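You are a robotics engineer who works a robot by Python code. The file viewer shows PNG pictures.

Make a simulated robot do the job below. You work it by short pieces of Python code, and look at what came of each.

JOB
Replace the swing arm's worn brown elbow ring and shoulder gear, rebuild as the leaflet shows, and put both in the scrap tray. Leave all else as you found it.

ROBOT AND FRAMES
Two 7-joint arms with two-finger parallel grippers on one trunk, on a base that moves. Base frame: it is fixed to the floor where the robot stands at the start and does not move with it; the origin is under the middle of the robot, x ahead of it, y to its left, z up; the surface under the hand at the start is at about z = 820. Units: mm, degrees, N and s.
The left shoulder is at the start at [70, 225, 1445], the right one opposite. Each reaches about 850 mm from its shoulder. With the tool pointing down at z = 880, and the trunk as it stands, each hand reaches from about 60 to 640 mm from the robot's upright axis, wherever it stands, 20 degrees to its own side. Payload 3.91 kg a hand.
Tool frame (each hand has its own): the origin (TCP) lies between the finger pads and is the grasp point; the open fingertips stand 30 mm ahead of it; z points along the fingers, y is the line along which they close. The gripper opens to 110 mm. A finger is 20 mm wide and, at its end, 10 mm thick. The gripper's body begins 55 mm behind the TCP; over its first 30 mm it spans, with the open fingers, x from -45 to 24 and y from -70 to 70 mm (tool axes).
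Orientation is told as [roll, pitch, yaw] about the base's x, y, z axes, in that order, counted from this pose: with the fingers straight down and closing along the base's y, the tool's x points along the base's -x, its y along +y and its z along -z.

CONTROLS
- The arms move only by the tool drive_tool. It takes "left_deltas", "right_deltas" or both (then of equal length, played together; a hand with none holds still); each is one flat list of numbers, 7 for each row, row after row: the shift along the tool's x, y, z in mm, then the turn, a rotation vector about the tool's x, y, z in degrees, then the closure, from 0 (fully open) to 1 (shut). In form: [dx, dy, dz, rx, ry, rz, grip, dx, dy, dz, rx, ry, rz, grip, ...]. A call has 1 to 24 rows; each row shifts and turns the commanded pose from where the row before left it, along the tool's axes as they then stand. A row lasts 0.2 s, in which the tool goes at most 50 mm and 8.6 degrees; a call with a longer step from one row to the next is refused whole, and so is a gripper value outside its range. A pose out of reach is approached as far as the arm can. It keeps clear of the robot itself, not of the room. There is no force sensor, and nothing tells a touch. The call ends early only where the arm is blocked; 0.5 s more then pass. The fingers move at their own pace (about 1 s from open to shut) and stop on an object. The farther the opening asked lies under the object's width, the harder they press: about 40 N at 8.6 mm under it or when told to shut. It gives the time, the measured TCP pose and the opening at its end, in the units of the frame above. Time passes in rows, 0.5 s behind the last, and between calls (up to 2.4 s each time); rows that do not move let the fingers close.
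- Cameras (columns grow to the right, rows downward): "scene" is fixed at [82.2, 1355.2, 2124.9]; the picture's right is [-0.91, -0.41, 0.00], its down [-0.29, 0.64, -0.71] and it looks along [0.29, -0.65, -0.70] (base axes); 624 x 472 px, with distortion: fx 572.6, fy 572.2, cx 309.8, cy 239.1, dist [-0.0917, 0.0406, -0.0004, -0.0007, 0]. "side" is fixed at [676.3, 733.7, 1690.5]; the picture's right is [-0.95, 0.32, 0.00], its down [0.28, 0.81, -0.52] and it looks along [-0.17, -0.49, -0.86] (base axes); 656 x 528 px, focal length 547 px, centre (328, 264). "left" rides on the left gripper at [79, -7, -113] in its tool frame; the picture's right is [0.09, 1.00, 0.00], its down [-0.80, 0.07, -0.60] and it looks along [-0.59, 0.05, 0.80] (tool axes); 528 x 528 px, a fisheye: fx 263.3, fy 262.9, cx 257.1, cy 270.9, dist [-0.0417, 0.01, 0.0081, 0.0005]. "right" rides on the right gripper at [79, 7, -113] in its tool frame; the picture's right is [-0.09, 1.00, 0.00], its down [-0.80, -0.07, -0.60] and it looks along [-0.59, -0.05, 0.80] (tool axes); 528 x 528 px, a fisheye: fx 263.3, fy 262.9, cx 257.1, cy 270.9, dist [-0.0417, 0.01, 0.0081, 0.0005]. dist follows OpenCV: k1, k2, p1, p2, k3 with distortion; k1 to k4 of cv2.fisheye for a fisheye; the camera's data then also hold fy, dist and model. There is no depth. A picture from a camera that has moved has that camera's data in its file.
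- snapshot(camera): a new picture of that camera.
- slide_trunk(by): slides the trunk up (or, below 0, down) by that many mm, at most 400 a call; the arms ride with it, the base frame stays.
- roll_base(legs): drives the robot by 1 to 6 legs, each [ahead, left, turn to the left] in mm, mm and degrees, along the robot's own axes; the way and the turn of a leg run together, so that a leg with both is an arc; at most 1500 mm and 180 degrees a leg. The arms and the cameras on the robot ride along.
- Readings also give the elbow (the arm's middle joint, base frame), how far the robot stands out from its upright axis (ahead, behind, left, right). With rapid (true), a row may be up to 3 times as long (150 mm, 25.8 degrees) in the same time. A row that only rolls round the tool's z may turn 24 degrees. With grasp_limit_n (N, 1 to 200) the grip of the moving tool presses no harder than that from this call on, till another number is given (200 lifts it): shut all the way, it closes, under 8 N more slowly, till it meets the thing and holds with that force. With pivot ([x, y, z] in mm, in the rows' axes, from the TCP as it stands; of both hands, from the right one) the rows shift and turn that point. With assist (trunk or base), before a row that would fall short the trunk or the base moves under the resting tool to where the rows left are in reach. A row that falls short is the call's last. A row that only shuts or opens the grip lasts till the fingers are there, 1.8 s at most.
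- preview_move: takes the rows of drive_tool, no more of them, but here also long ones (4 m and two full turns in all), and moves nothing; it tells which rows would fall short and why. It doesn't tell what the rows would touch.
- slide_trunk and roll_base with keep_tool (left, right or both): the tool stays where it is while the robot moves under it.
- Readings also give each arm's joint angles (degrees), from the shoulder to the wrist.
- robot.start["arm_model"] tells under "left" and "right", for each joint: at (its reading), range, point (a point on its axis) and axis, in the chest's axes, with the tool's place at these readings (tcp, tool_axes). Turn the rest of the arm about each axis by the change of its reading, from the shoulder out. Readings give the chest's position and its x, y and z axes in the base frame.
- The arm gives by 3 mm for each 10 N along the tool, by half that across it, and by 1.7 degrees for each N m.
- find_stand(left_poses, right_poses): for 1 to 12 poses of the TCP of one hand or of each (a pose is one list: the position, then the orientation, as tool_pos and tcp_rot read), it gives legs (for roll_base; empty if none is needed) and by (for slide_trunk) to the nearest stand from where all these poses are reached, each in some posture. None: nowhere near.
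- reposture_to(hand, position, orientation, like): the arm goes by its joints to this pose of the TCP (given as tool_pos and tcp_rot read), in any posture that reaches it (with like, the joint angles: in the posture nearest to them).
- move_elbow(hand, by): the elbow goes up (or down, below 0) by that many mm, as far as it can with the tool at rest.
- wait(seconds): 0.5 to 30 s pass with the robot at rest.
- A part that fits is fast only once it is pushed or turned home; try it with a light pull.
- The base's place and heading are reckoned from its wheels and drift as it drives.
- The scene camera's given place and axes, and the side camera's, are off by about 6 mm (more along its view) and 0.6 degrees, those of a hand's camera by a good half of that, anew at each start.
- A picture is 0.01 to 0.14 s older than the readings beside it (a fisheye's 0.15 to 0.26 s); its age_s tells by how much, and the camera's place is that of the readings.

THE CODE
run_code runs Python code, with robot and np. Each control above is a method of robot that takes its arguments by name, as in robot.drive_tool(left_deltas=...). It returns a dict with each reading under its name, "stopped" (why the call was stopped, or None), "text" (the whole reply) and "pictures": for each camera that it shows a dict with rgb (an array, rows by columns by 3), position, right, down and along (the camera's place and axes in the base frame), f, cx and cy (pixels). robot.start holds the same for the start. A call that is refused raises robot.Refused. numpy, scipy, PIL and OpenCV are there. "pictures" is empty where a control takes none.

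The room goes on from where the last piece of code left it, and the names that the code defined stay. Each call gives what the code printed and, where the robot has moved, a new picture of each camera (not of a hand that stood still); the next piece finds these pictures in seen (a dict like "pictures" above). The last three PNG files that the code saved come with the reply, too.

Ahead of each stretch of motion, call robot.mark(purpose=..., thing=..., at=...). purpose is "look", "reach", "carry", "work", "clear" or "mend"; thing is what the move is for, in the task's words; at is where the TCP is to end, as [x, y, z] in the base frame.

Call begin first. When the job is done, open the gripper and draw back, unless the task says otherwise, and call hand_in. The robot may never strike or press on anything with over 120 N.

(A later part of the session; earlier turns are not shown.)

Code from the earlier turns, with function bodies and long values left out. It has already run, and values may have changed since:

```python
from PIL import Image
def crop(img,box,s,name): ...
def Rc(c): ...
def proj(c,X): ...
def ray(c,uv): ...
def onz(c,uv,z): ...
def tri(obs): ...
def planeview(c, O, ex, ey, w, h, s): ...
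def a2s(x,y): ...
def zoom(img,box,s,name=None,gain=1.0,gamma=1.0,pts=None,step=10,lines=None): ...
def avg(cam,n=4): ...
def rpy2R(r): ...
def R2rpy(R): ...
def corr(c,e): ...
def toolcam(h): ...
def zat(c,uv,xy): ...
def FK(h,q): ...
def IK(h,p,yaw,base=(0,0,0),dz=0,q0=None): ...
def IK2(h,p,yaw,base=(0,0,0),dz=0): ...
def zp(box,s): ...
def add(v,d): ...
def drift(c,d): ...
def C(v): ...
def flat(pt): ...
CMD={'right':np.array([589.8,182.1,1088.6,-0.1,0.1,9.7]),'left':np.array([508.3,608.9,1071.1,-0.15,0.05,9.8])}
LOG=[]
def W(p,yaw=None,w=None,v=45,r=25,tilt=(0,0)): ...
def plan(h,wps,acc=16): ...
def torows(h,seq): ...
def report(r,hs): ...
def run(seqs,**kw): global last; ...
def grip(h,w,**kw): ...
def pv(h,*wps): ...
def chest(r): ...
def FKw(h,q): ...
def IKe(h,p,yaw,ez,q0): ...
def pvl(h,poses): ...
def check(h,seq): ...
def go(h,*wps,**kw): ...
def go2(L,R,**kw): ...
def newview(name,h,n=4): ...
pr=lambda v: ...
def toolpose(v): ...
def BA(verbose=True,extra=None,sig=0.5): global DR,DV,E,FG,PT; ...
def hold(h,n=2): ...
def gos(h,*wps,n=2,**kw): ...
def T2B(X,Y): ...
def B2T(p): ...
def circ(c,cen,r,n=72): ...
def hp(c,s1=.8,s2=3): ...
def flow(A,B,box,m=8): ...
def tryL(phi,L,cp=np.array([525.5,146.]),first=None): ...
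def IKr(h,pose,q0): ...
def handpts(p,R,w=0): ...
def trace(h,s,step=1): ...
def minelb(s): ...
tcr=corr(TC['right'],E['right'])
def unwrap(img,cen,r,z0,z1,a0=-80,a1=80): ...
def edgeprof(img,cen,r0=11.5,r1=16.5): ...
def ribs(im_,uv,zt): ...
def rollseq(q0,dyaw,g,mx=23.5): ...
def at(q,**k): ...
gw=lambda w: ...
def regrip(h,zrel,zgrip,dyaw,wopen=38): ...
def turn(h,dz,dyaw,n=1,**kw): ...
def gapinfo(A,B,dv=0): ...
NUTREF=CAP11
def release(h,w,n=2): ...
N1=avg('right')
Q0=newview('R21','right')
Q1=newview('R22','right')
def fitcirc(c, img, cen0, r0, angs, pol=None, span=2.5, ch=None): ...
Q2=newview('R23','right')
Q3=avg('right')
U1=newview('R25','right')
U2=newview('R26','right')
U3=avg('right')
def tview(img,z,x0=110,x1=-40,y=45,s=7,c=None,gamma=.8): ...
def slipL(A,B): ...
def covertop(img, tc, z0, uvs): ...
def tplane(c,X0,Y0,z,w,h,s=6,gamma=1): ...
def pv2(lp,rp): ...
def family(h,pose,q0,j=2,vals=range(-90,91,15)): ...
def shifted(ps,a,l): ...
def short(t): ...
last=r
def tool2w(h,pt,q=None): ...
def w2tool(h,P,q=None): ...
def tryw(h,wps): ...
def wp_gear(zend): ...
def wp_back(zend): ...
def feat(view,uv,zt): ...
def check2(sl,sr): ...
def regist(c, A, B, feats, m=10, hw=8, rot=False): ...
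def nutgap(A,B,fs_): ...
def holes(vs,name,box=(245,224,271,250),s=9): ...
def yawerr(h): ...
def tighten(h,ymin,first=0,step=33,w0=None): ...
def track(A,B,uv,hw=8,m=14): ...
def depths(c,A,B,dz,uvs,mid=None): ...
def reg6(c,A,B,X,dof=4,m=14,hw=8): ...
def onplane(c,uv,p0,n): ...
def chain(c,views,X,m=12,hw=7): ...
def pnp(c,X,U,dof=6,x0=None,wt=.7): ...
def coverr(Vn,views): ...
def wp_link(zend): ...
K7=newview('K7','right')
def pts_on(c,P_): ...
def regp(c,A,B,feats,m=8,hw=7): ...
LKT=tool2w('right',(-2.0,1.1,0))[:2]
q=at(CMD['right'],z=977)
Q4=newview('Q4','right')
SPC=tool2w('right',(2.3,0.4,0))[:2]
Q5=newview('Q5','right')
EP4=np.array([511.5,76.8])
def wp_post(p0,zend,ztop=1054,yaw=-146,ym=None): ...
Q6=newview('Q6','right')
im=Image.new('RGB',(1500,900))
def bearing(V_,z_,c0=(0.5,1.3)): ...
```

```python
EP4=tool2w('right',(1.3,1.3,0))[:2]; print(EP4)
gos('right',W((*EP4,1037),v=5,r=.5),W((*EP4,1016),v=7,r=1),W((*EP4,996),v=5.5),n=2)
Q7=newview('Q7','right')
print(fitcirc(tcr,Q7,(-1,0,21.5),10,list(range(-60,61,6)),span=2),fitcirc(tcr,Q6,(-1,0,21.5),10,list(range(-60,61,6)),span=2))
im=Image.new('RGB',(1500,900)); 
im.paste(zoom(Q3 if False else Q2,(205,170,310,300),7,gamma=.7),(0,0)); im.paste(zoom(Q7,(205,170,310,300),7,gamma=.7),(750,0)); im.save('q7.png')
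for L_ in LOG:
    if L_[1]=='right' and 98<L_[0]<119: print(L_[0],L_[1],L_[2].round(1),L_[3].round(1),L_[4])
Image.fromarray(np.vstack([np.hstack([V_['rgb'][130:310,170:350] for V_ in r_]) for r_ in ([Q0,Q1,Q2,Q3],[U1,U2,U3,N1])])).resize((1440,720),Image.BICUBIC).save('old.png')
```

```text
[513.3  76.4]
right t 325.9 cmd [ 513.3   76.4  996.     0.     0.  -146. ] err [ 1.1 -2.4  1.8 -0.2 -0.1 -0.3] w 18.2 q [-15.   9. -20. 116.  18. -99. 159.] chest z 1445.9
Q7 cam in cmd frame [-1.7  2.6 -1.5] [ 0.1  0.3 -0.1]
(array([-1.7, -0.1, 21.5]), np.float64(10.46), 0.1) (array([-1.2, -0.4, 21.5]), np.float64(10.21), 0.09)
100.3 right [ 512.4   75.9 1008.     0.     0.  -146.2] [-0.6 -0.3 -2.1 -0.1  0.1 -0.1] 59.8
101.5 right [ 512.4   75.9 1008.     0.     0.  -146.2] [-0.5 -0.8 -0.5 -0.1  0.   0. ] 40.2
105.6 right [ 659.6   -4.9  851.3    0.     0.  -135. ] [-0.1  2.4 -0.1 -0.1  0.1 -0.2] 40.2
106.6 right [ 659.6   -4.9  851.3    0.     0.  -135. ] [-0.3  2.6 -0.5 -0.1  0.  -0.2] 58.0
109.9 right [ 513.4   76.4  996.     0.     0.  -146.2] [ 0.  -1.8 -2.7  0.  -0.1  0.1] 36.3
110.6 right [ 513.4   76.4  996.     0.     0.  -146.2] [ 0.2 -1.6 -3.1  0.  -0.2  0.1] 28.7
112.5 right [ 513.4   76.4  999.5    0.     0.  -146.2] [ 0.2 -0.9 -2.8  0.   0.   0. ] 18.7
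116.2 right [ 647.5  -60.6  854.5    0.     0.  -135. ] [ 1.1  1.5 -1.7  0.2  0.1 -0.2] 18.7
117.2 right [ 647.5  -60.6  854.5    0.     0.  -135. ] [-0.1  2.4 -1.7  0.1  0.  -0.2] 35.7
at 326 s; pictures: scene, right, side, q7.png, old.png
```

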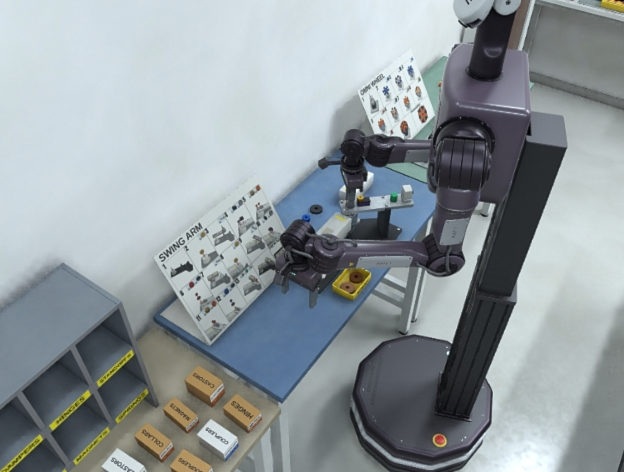

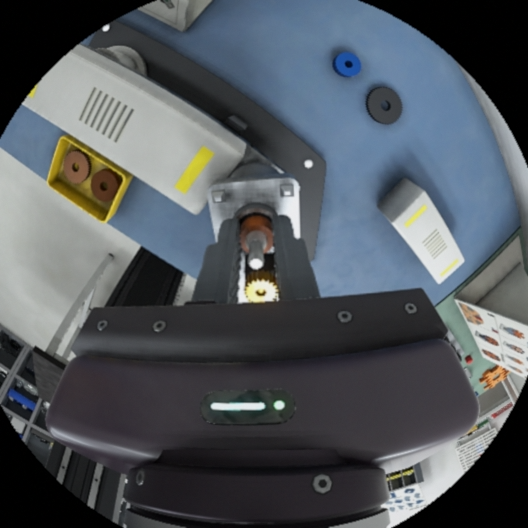

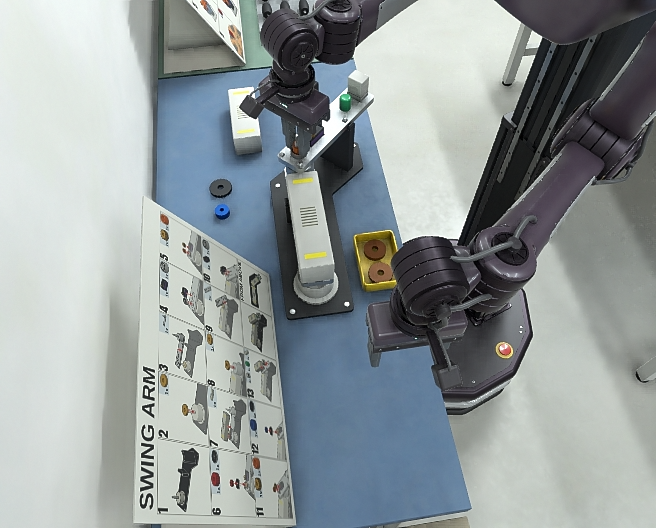

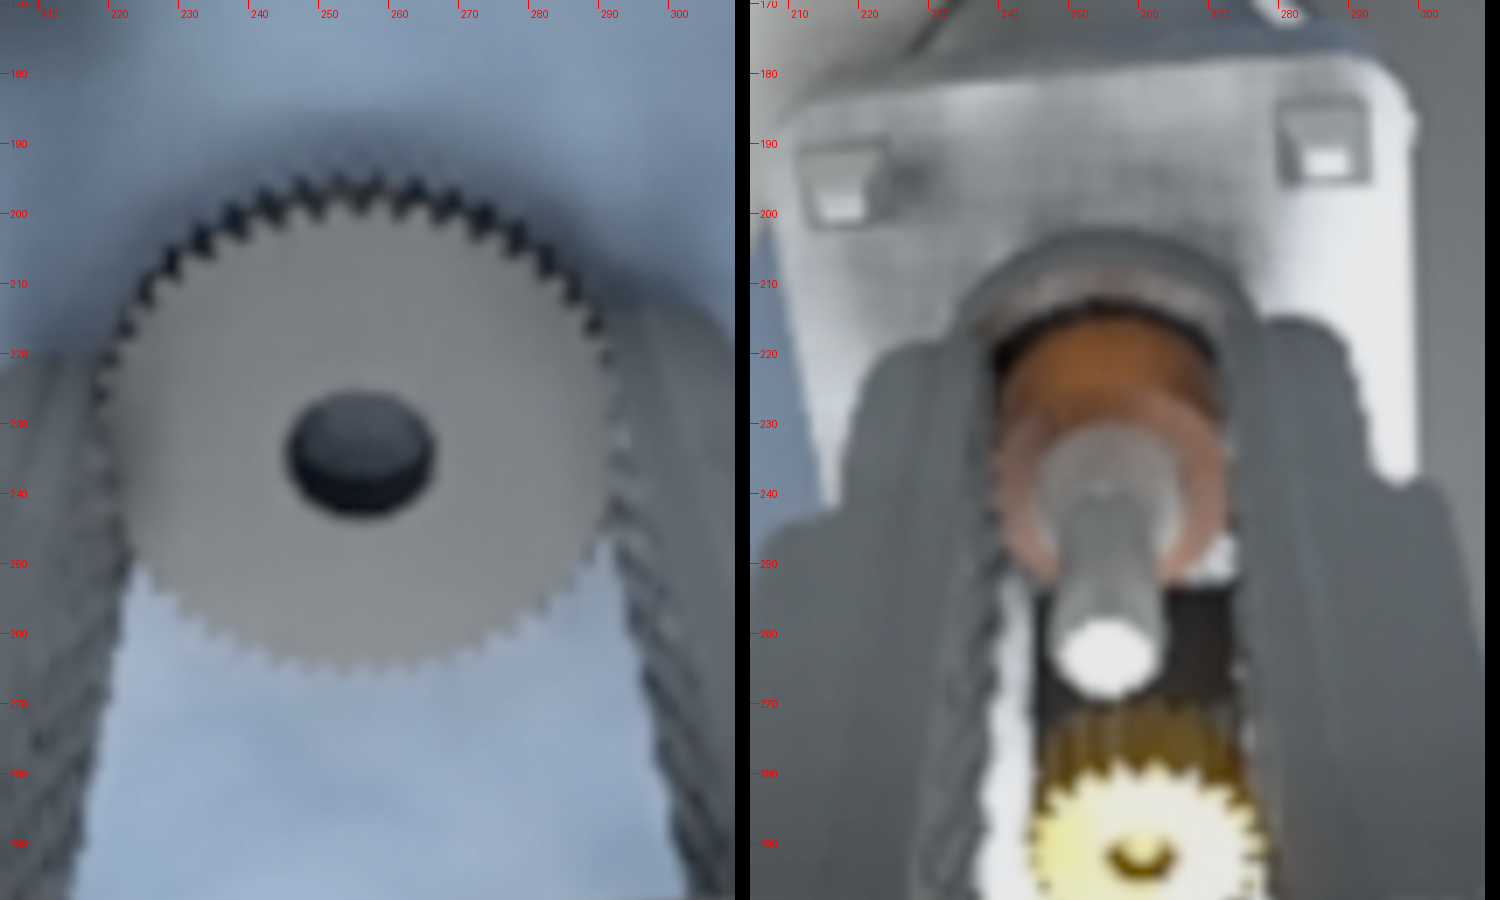

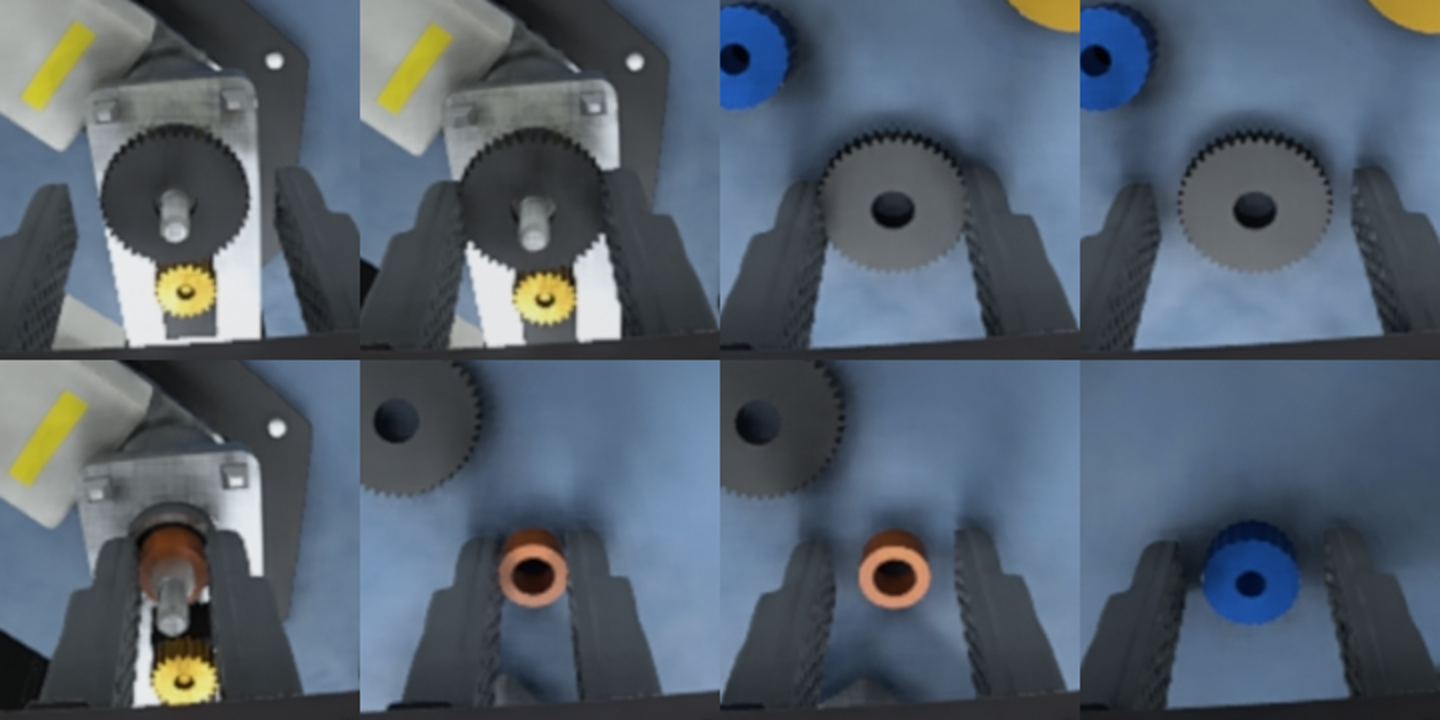

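```python
print('link',flow(U1,Q7,(210,180,296,200),m=5),'post',flow(U1,Q7,(246,254,266,270),m=5),'spacer',flow(U1,Q7,(242,212,270,232),m=5))
robot.mark(purpose='clear',thing='orange spacer',at=[*EP4,1040])
q=at(CMD['right'],z=998.5); run({'right':[(q,1.),(q,gw(40))]})
EG=np.array([659.6,-4.9])+np.array([0.3,3.5])
robot.mark(purpose='reach',thing='dark elbow gear',at=[*EG,853])
gos('right',W((*EP4,1030),v=28,r=8),W((EP4[0]+25,EP4[1]-10,1042),w=58,v=35,r=14),W((620,20,1015),v=45,r=35),W((*EG,950),v=45,r=30),W((*EG,878),v=35),n=1)
Q8=newview('Q8','right')
tview(Q8,49,x0=50,x1=-50,y=45,s=7).save('q8.png')
print(fitcirc(tcr,Q8,(0,0,49),21.5,list(range(55,306,3)),span=4),fitcirc(tcr,Q8,(0,0,49),6.2,list(range(0,360,10)),span=3))
```

```text
link ([-0.53, 2.02], 0.89) post ([-0.42, 1.39], 0.96) spacer ([0.27, 1.91], 0.94)
right t 326.8 cmd [ 513.3   76.4  998.5    0.     0.  -146. ] err [-0.2 -2.6 -1.9 -0.2 -0.2 -0.3] w 40.1 q [-15.   9. -20. 116.  19. -99. 159.] chest z 1445.3
right t 329.6 cmd [ 659.9   -1.4  878.     0.     0.  -146. ] err [ 0.4 -2.4 -4.  -0.3 -0.3 -0.3] w 58.2 q [  8.  -1.   5.  71.  11. -80. 140.] chest z 1445.5
Q8 cam in cmd frame [-1.4  2.4  3.7] [ 0.3  0.3 -0.1]
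(array([ 1.1,  0.4, 49. ]), np.float64(22.06), 0.23) (array([ 0.4,  0.2, 49. ]), np.float64(5.99), 0.09)
at 330 s; pictures: scene, right, side, q8.png
```

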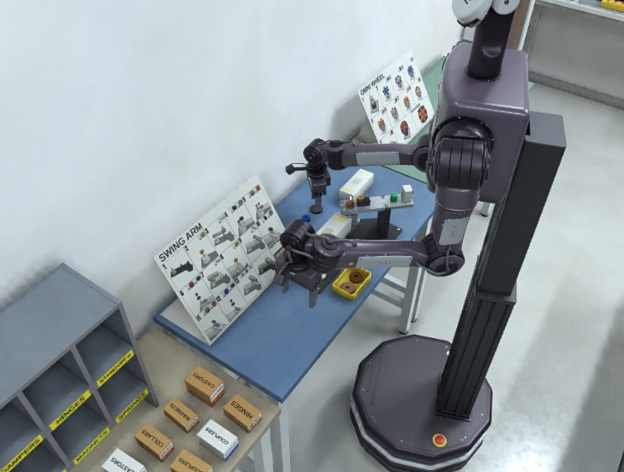

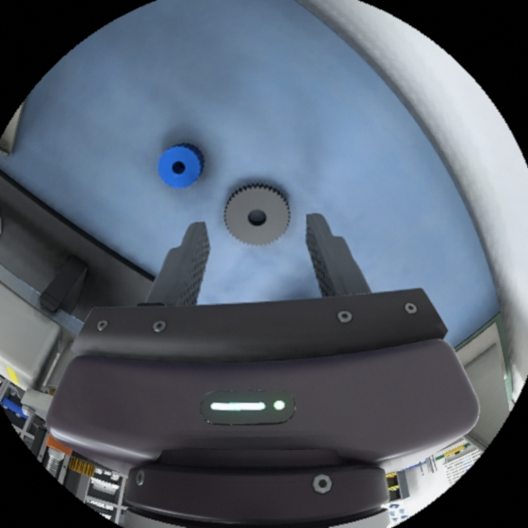

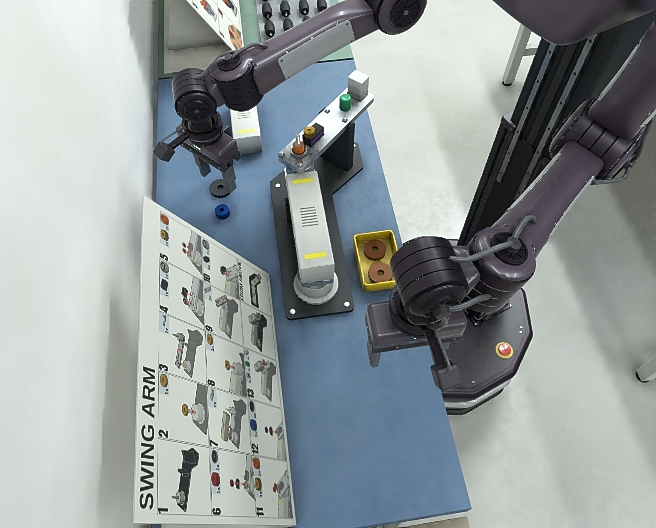

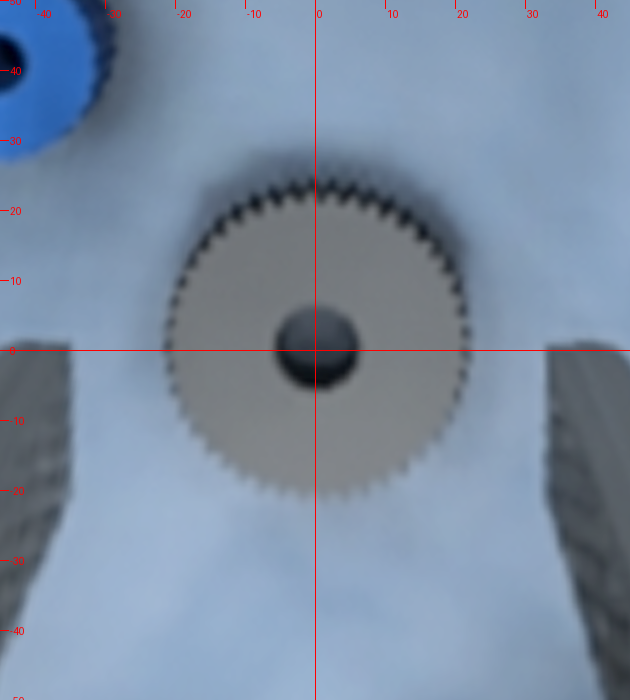

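```python
gos('right',W((*EG,852.6),w=54,v=20),n=0)
grip('right',0)
assert 39<last['right_grip_width']<42.5
Q9=newview('Q9','right'); print(fitcirc(tcr,Q9,(0,0,23),6.2,list(range(0,360,10)),span=2))
EP4=np.array([512.4,75.9])
robot.mark(purpose='carry',thing='dark elbow gear onto the elbow post',at=[*EP4,1007])
gos('right',*wp_post(EG,1038,ztop=1052),n=2)
Q10=newview('Q10','right'); print(fitcirc(tcr,Q10,(0,0,23),6.2,list(range(0,360,10)),span=2))
im=Image.new('RGB',(1500,900)); 
im.paste(tview(Q10,23,x0=50,x1=-50,y=45,s=7),(0,0)); im.paste(zoom(Q10,(210,155,305,255),9,gamma=.7),(630,0)); im.save('q6.png')
EF=[(227,175,80),(284,171,80),(304,155,210),(207,154,100),(123,33,210),(336,67,205),(132,107,100)]
regist(tcr,Q6,Q10,EF,rot=True,hw=6)
```

```text
right t 330.8 cmd [ 659.9   -1.4  852.6    0.     0.  -146. ] err [ 0.1 -3.2 -1.9  0.   0.  -0.3] w 54.3 q [ 10.  -2.   6.  66.  11. -75. 140.] chest z 1445.5
right t 332.3 cmd [ 659.9   -1.4  852.6    0.     0.  -146. ] err [-0.6 -2.6 -2.9  0.2 -0.3 -0.3] w 41.3 q [ 10.  -2.   5.  66.  11. -75. 140.] chest z 1445.5
Q9 cam in cmd frame [-2.1  2.4  0.5] [ 0.1  0.  -0.3]
(array([ 0.6, -0.1, 23. ]), np.float64(6.1), 0.07)
right t 335.4 cmd [ 512.4   75.9 1038.     0.     0.  -146. ] err [ 1.2 -0.8 -2.5  0.2 -0.3 -0.3] w 41.3 q [ -14.   10.  -20.  121.   17. -106.  162.] chest z 1444.5
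Q10 cam in cmd frame [-0.4  2.1  2.1] [ 0.1  0.  -0.3]
(array([ 0.5, -0. , 23. ]), np.float64(6.1), 0.09)
   (227, 175) [-2.36, 2.65] 0.98
   (284, 171) [-1.65, 2.14] 0.99
   (304, 155) [-1.72, 1.05] 0.99
   (207, 154) [-2.24, 2.0] 1.0
   (123, 33) [-3.33, 0.82] 1.0
   (336, 67) [-1.56, 0.16] 1.0
   (132, 107) [-4.03, 2.95] 0.99
shift [-0.9 -1.5 -3.2 -0.4] res [0.2 0.  0.2 0.  0.9 0.1 0.4 0.4 0.2 0.7 0.4 0.5 0.4 0.4]
at 335 s; pictures: scene, right, side, q6.png
```

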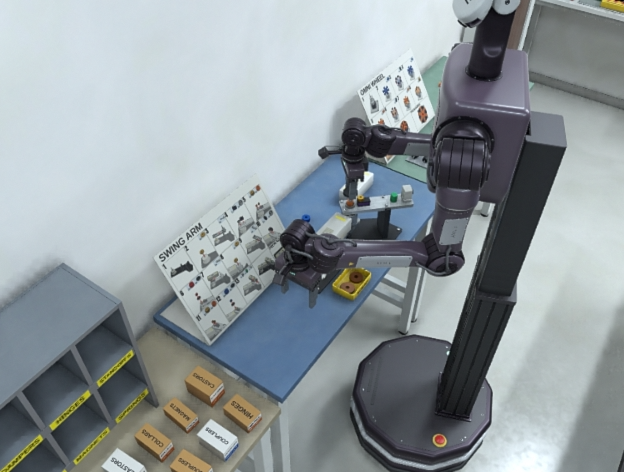

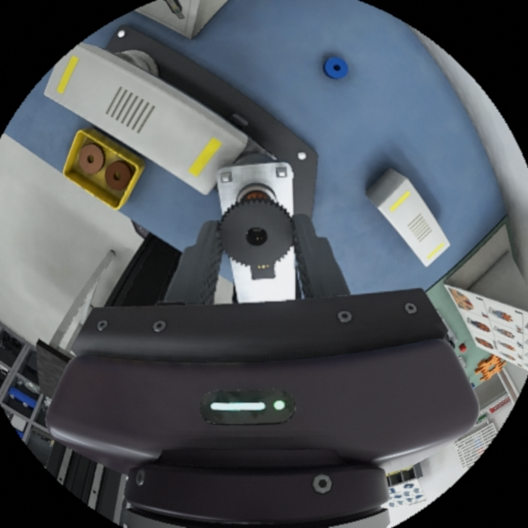

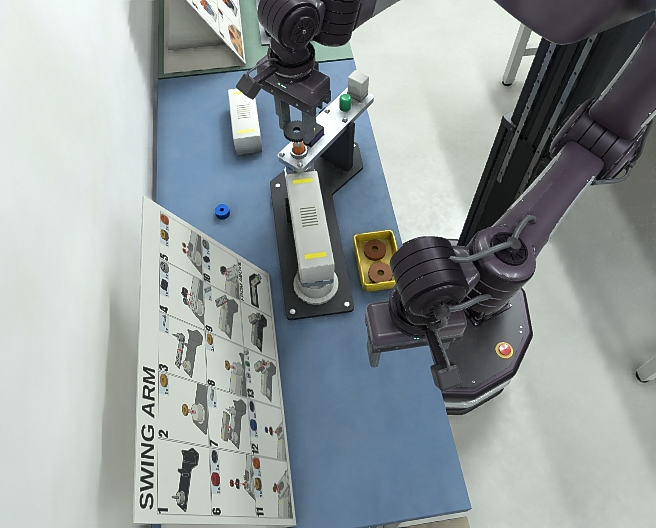

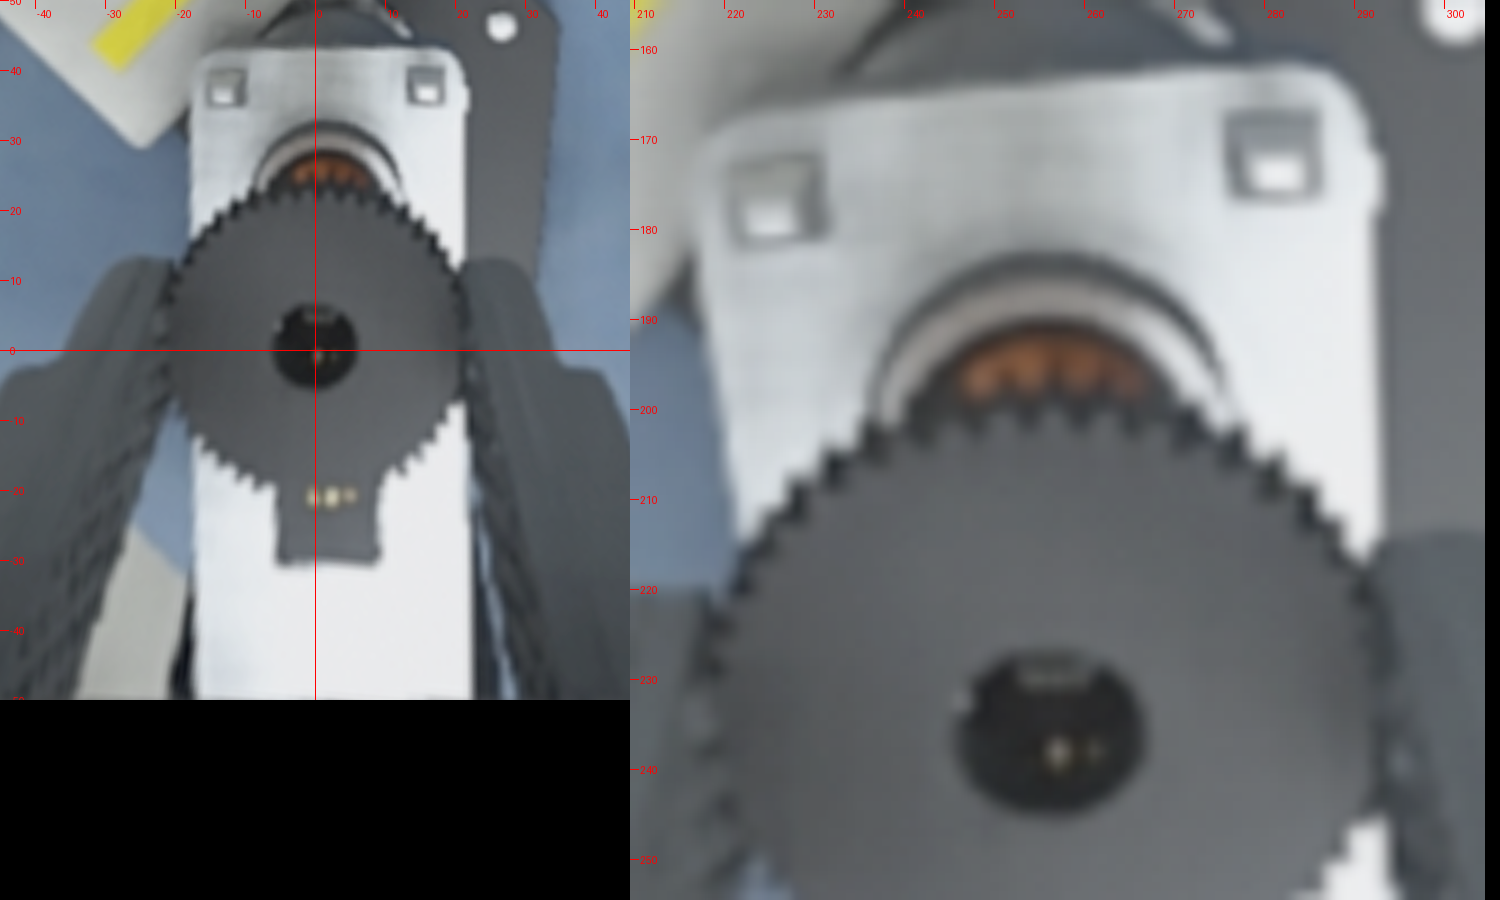

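```python
EP4=tool2w('right',(-1.0,-0.3,0))[:2]; print(EP4)
gos('right',W((*EP4,1034),v=5,r=.5),W((*EP4,1018),v=7,r=1),W((*EP4,1003.5),v=4.5),n=2)
Q11=newview('Q11','right')
print('link',flow(Q1,Q11,(212,166,296,188),m=5),'post',flow(Q1,Q11,(246,236,268,258),m=5),'pinion',flow(Q1,Q11,(244,268,280,294),m=5))
print(fitcirc(tcr,Q1,(0,0,23),21.5,list(range(125,160,2))+list(range(200,236,2))+list(range(-50,51,2)),span=3),fitcirc(tcr,Q11,(0,0,23),21.5,list(range(125,160,2))+list(range(200,236,2))+list(range(-50,51,2)),span=3))
im=Image.new('RGB',(1500,900)); 
im.paste(zoom(Q1,(195,160,320,310),6,gamma=.7),(0,0)); im.paste(zoom(Q11,(195,160,320,310),6,gamma=.7),(750,0)); im.save('q7.png')
```

```text
[511.4  75.6]
right t 337.3 cmd [ 511.4   75.6 1003.5    0.     0.  -146. ] err [ 1.6 -1.1  1.9  0.3  0.  -0.3] w 41.3 q [ -15.    9.  -20.  118.   18. -100.  160.] chest z 1445.4
Q11 cam in cmd frame [-1.5  1.  -2.6] [-0.  -0.  -0.3]
link ([-1.2, 1.4], 0.93) post ([-0.58, 0.25], 0.93) pinion ([-1.42, 1.28], 0.94)
(array([ 1.9, -0.2, 23. ]), np.float64(21.75), 0.69) (array([ 1.5, -0.1, 23. ]), np.float64(22.19), 0.61)
at 337 s; pictures: scene, right, side, q7.png
```

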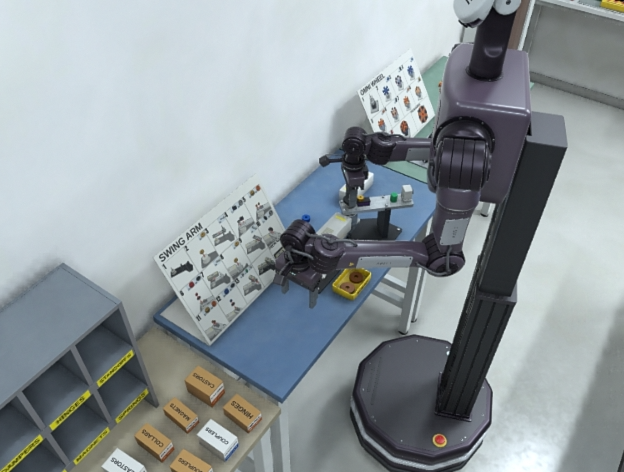

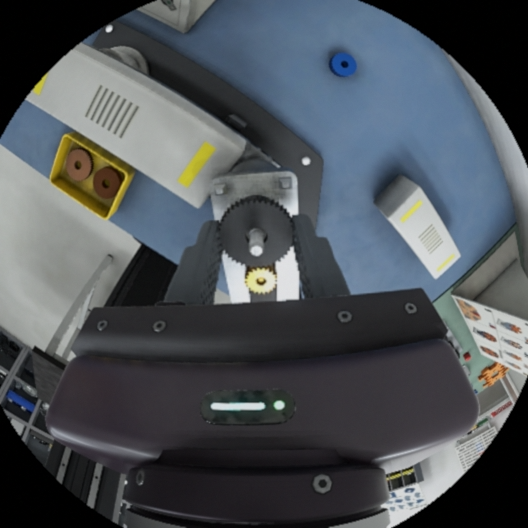

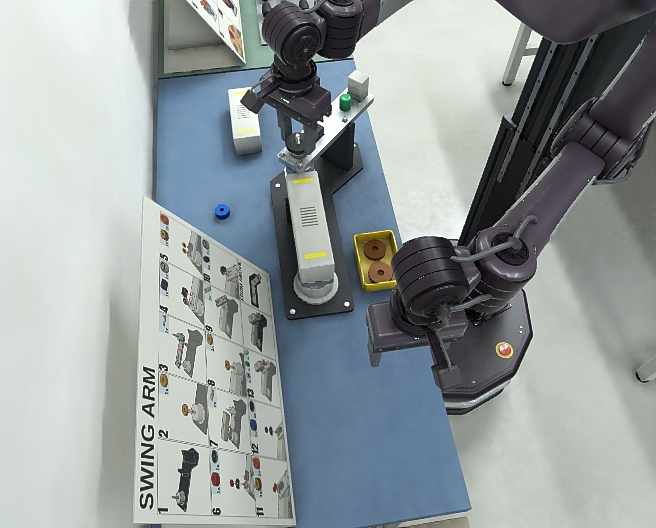

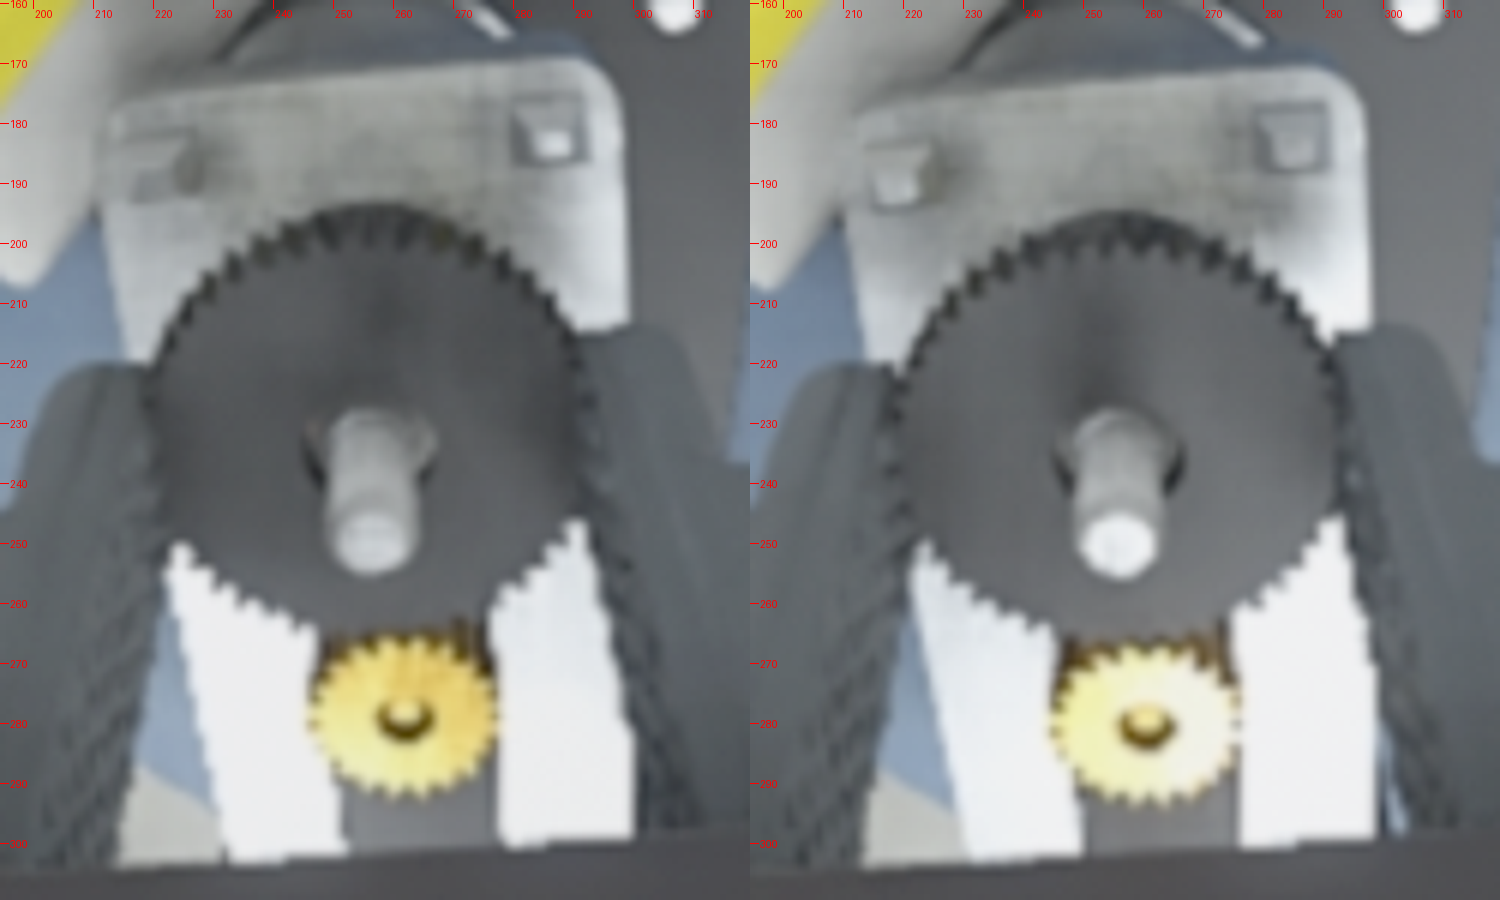

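```python
for z_ in (1020,1041):
    print(z_,'down',pvl('right',[(*EP4,z_,y_) for y_ in [-146,-160,-172,-185,-195,-205,-217,-230,-245,-260]])[:170])
    print(z_,'up',pvl('right',[(*EP4,z_,y_) for y_ in [-146,-100,-60,-30,-15,-5,5,10,20,35,50,65,80,100,125,150]])[:170])
print(pvl('right',[(*EP4,1020,y_) for y_ in [-146,-100,-60,-30,0,-60,-120,-160,-172,-185,-195,-205,-217,-230,-245,-260]])[:170])
for L_ in LOG:
    if L_[1]=='right' and 76<L_[0]<99: print(L_[0],L_[1],L_[2].round(1),L_[3].round(1),L_[4],np.round(L_[5]))
```

```text
1020 down right hand would fall short: row 5, 6, 7, 8, 9, 10 (row 5: joint 5, 6, 7 at its end (1 is at the shoulder); short by 1.0 mm and 5.0 degrees; another posture of the arm re
1020 up right hand would fall short: row 9, 10, 11, 12, 13, 14, 15, 16 (row 9: the arm would meet the robot's body; short by 0.0 mm and 8.0 degrees; another posture of the arm re
1041 down right hand would fall short: row 5, 6, 7, 8, 9, 10 (row 5: joint 6, 7 at its end (1 is at the shoulder); short by 2.0 mm and 11.0 degrees; another posture of the arm reac
1041 up right hand would fall short: row 8, 9, 10, 11, 12, 13, 14, 15, 16 (row 8: the arm would meet the robot's body; short by 0.0 mm and 5.0 degrees; another posture of the arm
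right hand would fall short: row 11, 12, 13, 14, 15, 16 (row 11: joint 5, 6, 7 at its end (1 is at the shoulder); short by 0.0 mm and 5.0 degrees; another posture of the 
76.5 right [ 512.4   75.9 1022.8    0.     0.  -172. ] [ 1.2 -1.  -2.   0.1 -0.1 -0.2] 24.6 [   7.   22.  -53.  112.   66. -110.  171.]
79.2 right [ 512.4   75.9 1026.2    0.     0.     8. ] [-0.7 -0.2 -3.2 -0.1  0.2  0.2] 24.6 [ -12.    7.  -26.  117.    6. -104.   23.]
83.1 right [ 512.4   75.9 1023.5    0.     0.  -172. ] [-0.4 -0.3 -0.3  0.1 -0.1  0. ] 24.6 [   6.   21.  -51.  113.   63. -110.  172.]
85.5 right [ 512.4   75.9 1027.     0.     0.     8. ] [ 0.3  0.9 -3.1 -0.1  0.   0. ] 24.6 [ -11.    8.  -26.  117.    7. -104.   22.]
89.1 right [ 512.4   75.9 1024.2    0.     0.  -172. ] [ 0.9 -0.6 -1.6  0.  -0.1 -0.1] 24.6 [   6.   21.  -51.  112.   64. -110.  172.]
91.5 right [ 512.4   75.9 1027.8    0.     0.     8. ] [ 0.   0.6 -2.  -0.2 -0.1  0. ] 24.6 [ -11.    8.  -26.  117.    7. -104.   22.]
95.5 right [670.7  57.1 853.4   0.    0.  -70. ] [-1.7  0.8  0.3  0.   0.   0. ] 24.6 [ 15.  -8.  -6.  58.  22. -73.  67.]
96.5 right [670.7  57.1 853.4   0.    0.  -70. ] [ 0.3  1.5 -1.7 -0.1 -0.1  0.2] 41.9 [ 15.  -8.  -6.  58.  22. -73.  67.]
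at 337 s; pictures: scene, side
```

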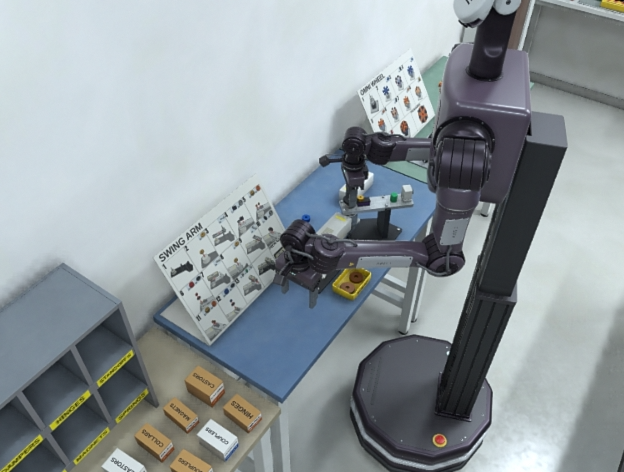

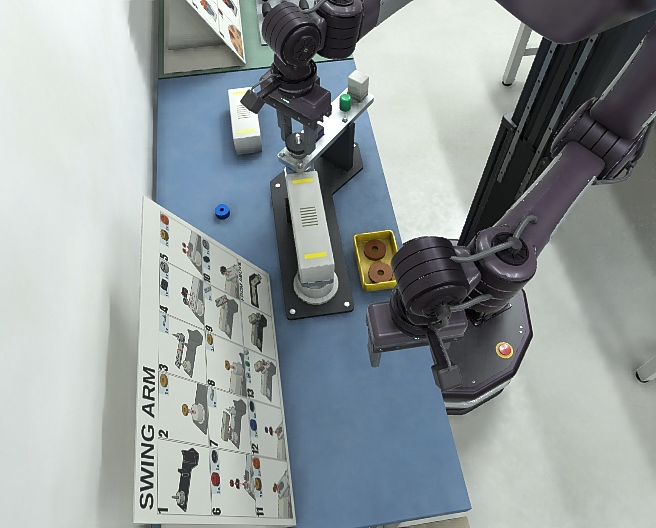

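```python
robot.mark(purpose='clear',thing='dark elbow gear',at=[*EP4,1040])
q=at(CMD['right'],z=1006); run({'right':[(q,1.),(q,gw(56))]})
BN=np.array([670.7,57.1])+np.array([-0.8,3.3])
robot.mark(purpose='reach',thing='blue nut',at=[*BN,855])
gos('right',W((*EP4,1030),v=26,r=8),W((EP4[0]+28,EP4[1]-5,1042),yaw=-140,w=44,v=35,r=14),W((635,64,1015),yaw=-105,v=42,r=35),W((*BN,950),yaw=-72,v=42,r=30),W((*BN,882),yaw=-70,v=35),n=1)
N2=newview('N2','right')
im=Image.new('RGB',(1500,900)); 
im.paste(tview(N2,46.5,x0=50,x1=-50,y=45,s=7),(0,0)); im.paste(zoom(N2,(225,185,290,250),12,gamma=.8),(630,0)); im.save('n2.png')
print(fitcirc(tcr,N2,(0,0,46.5),13.5,list(range(70,291,5)),span=3),fitcirc(tcr,N2,(0,0,46.5),4.2,list(range(0,360,10)),span=2.5))
```

```text
right t 338.5 cmd [ 511.4   75.6 1006.     0.     0.  -146. ] err [-0.7 -0.8 -2.2  0.2  0.  -0.1] w 56.3 q [ -16.    9.  -20.  117.   18. -100.  160.] chest z 1445.5
right t 342.3 cmd [669.9  60.4 882.    0.    0.  -70. ] err [-0.7 -4.  -1.9  0.   0.1 -0.3] w 44.2 q [ 12.   1.  -3.  68. -10. -79.  93.] chest z 1445.7
N2 cam in cmd frame [-4.3 -0.6  1.6] [-0.2  0.2 -0.2]
(array([ 0.6,  1.1, 46.5]), np.float64(13.72), 0.14) (array([ 0.4,  1.1, 46.5]), np.float64(4.11), 0.06)
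at 342 s; pictures: scene, right, side, n2.png
```

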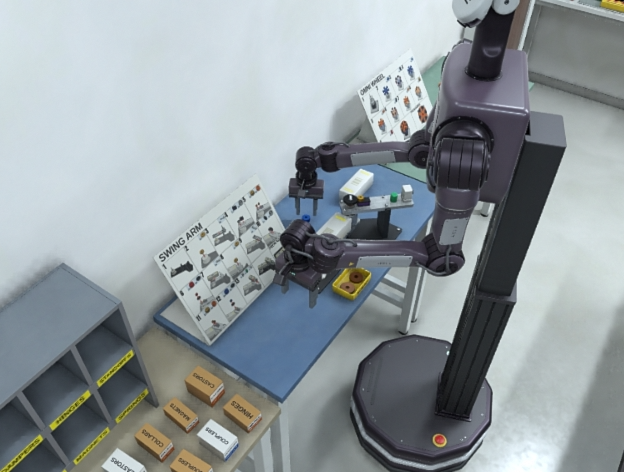

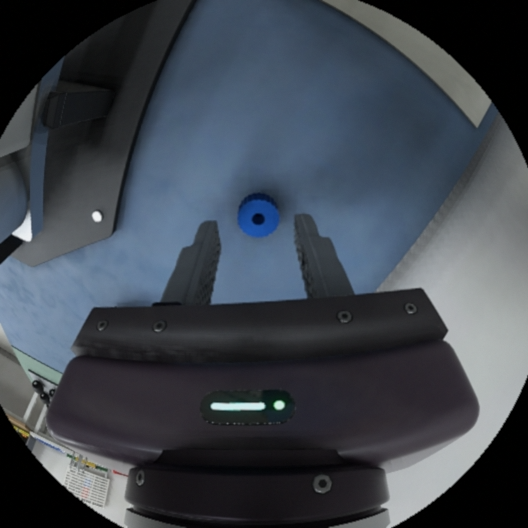

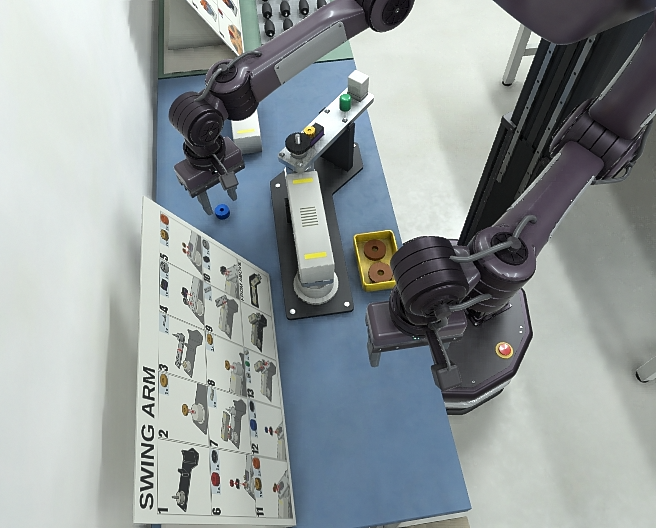

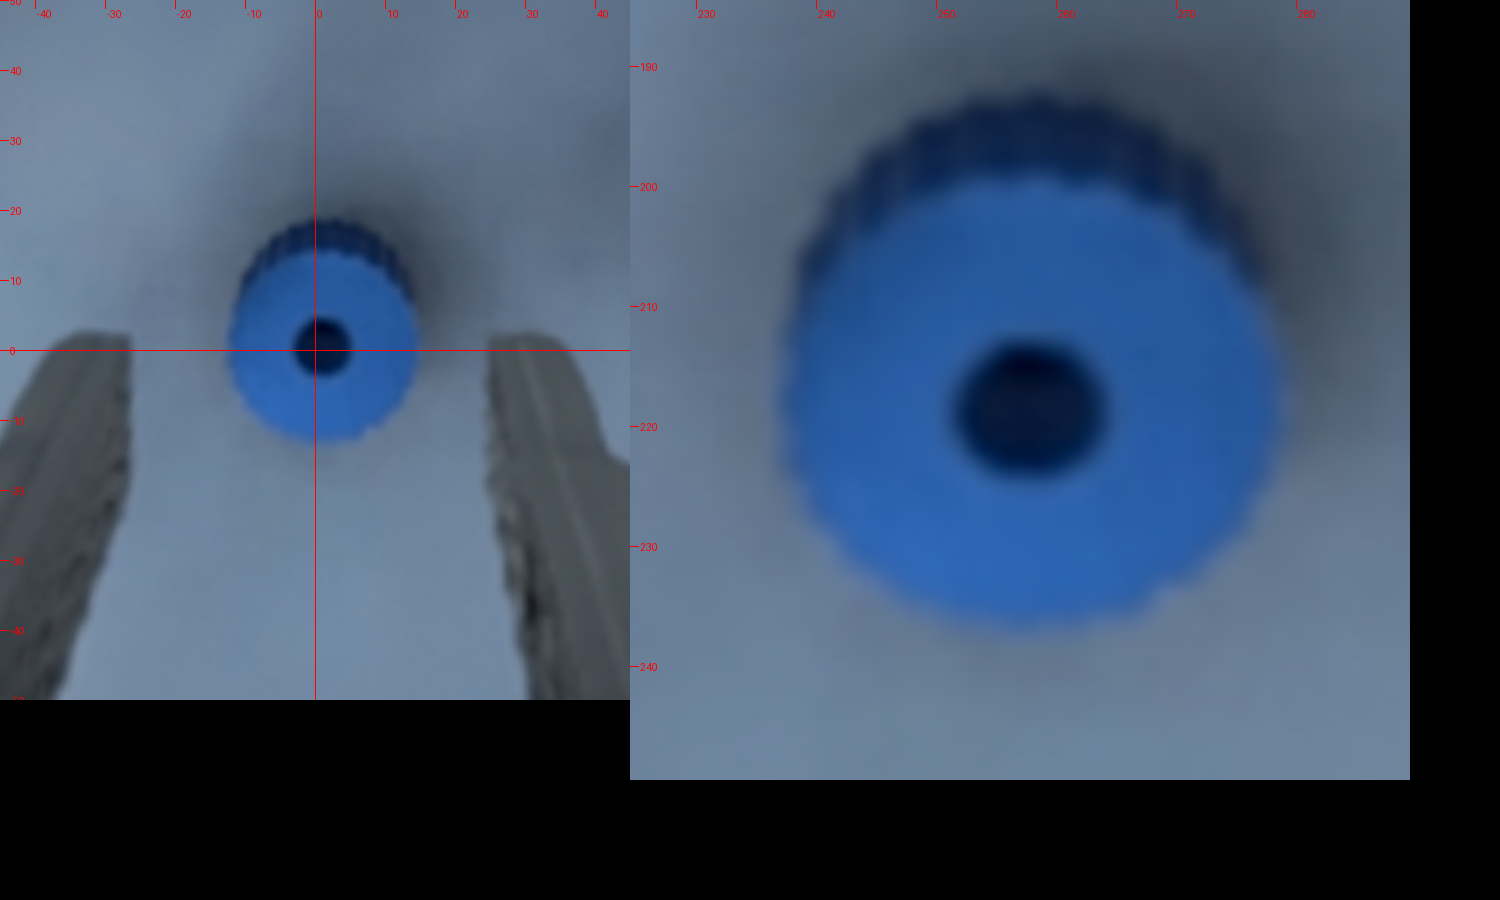

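```python
BN=tool2w('right',(0.5,1.1,0))[:2]
gos('right',W((*BN,857),w=40,v=20),n=0)
grip('right',0)
assert 23.5<last['right_grip_width']<28
N3=newview('N3','right'); print(fitcirc(tcr,N3,(0,0,21.5),4.2,list(range(0,360,10)),span=2.5))
EP5=np.array([511.6,77.0])
wps=[W((*BN,895),v=28,r=15),W((625,66,1015),yaw=-45,v=42,r=45),W((EP5[0]+35,EP5[1]-2,1053),yaw=-15,v=38,r=20),W((*EP5,1053),yaw=-3,v=30,r=8),W((*EP5,1042),yaw=0,v=10)]
print(tryw('right',wps+[W((*EP5,1020))]))
robot.mark(purpose='carry',thing='blue nut onto the elbow post',at=[*EP5,1025])
gos('right',*wps,n=2)
N4=newview('N4','right'); print(fitcirc(tcr,N4,(0,0,21.5),4.2,list(range(0,360,10)),span=2.5))
print(type(NUTREF), NUTREF.keys() if isinstance(NUTREF,dict) else NUTREF)
im=Image.new('RGB',(1500,900)); 
im.paste(tview(N4,1040.5-984,x0=70,x1=-50,y=50,s=7),(0,0)); im.paste(zoom(N4,(200,150,315,275),7,gamma=.7),(700,0)); im.save('n4.png')
```

```text
right t 343.4 cmd [670.8  61.2 857.    0.    0.  -70. ] err [ 0.2 -4.  -3.1 -0.2  0.1 -0.3] w 40.2 q [ 14.   1.  -4.  61.  -9. -75.  93.] chest z 1445.7
right t 344.2 cmd [670.8  61.2 857.    0.    0.  -70. ] err [ 0.3 -4.3 -3.  -0.2  0.1 -0.3] w 25.1 q [ 14.   1.  -4.  61.  -9. -75.  93.] chest z 1445.6
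N3 cam in cmd frame [-4.4 -0.9  2.9] [-0.2  0.5 -0.1]
(array([ 0.1, -0.2, 21.5]), np.float64(4.16), 0.09)
ok 18
right t 348.3 cmd [ 511.6   77.  1042.     0.     0.     0. ] err [ 0.8 -1.6 -1.1 -0.1  0.1 -0.1] w 25.1 q [ -17.   -7.   -3.  122.  -28. -107.   38.] chest z 1444.8
N4 cam in cmd frame [ 0.5 -2.8  0.2] [-0.   0.3 -0.1]
(array([ 0. , -0.1, 21.5]), np.float64(4.09), 0.13)
<class 'dict'> dict_keys(['position', 'right', 'down', 'along', 'f', 'cx', 'cy', 'fy', 'dist', 'model', 'age_s', 'rgb'])
at 348 s; pictures: scene, right, side, n4.png
```

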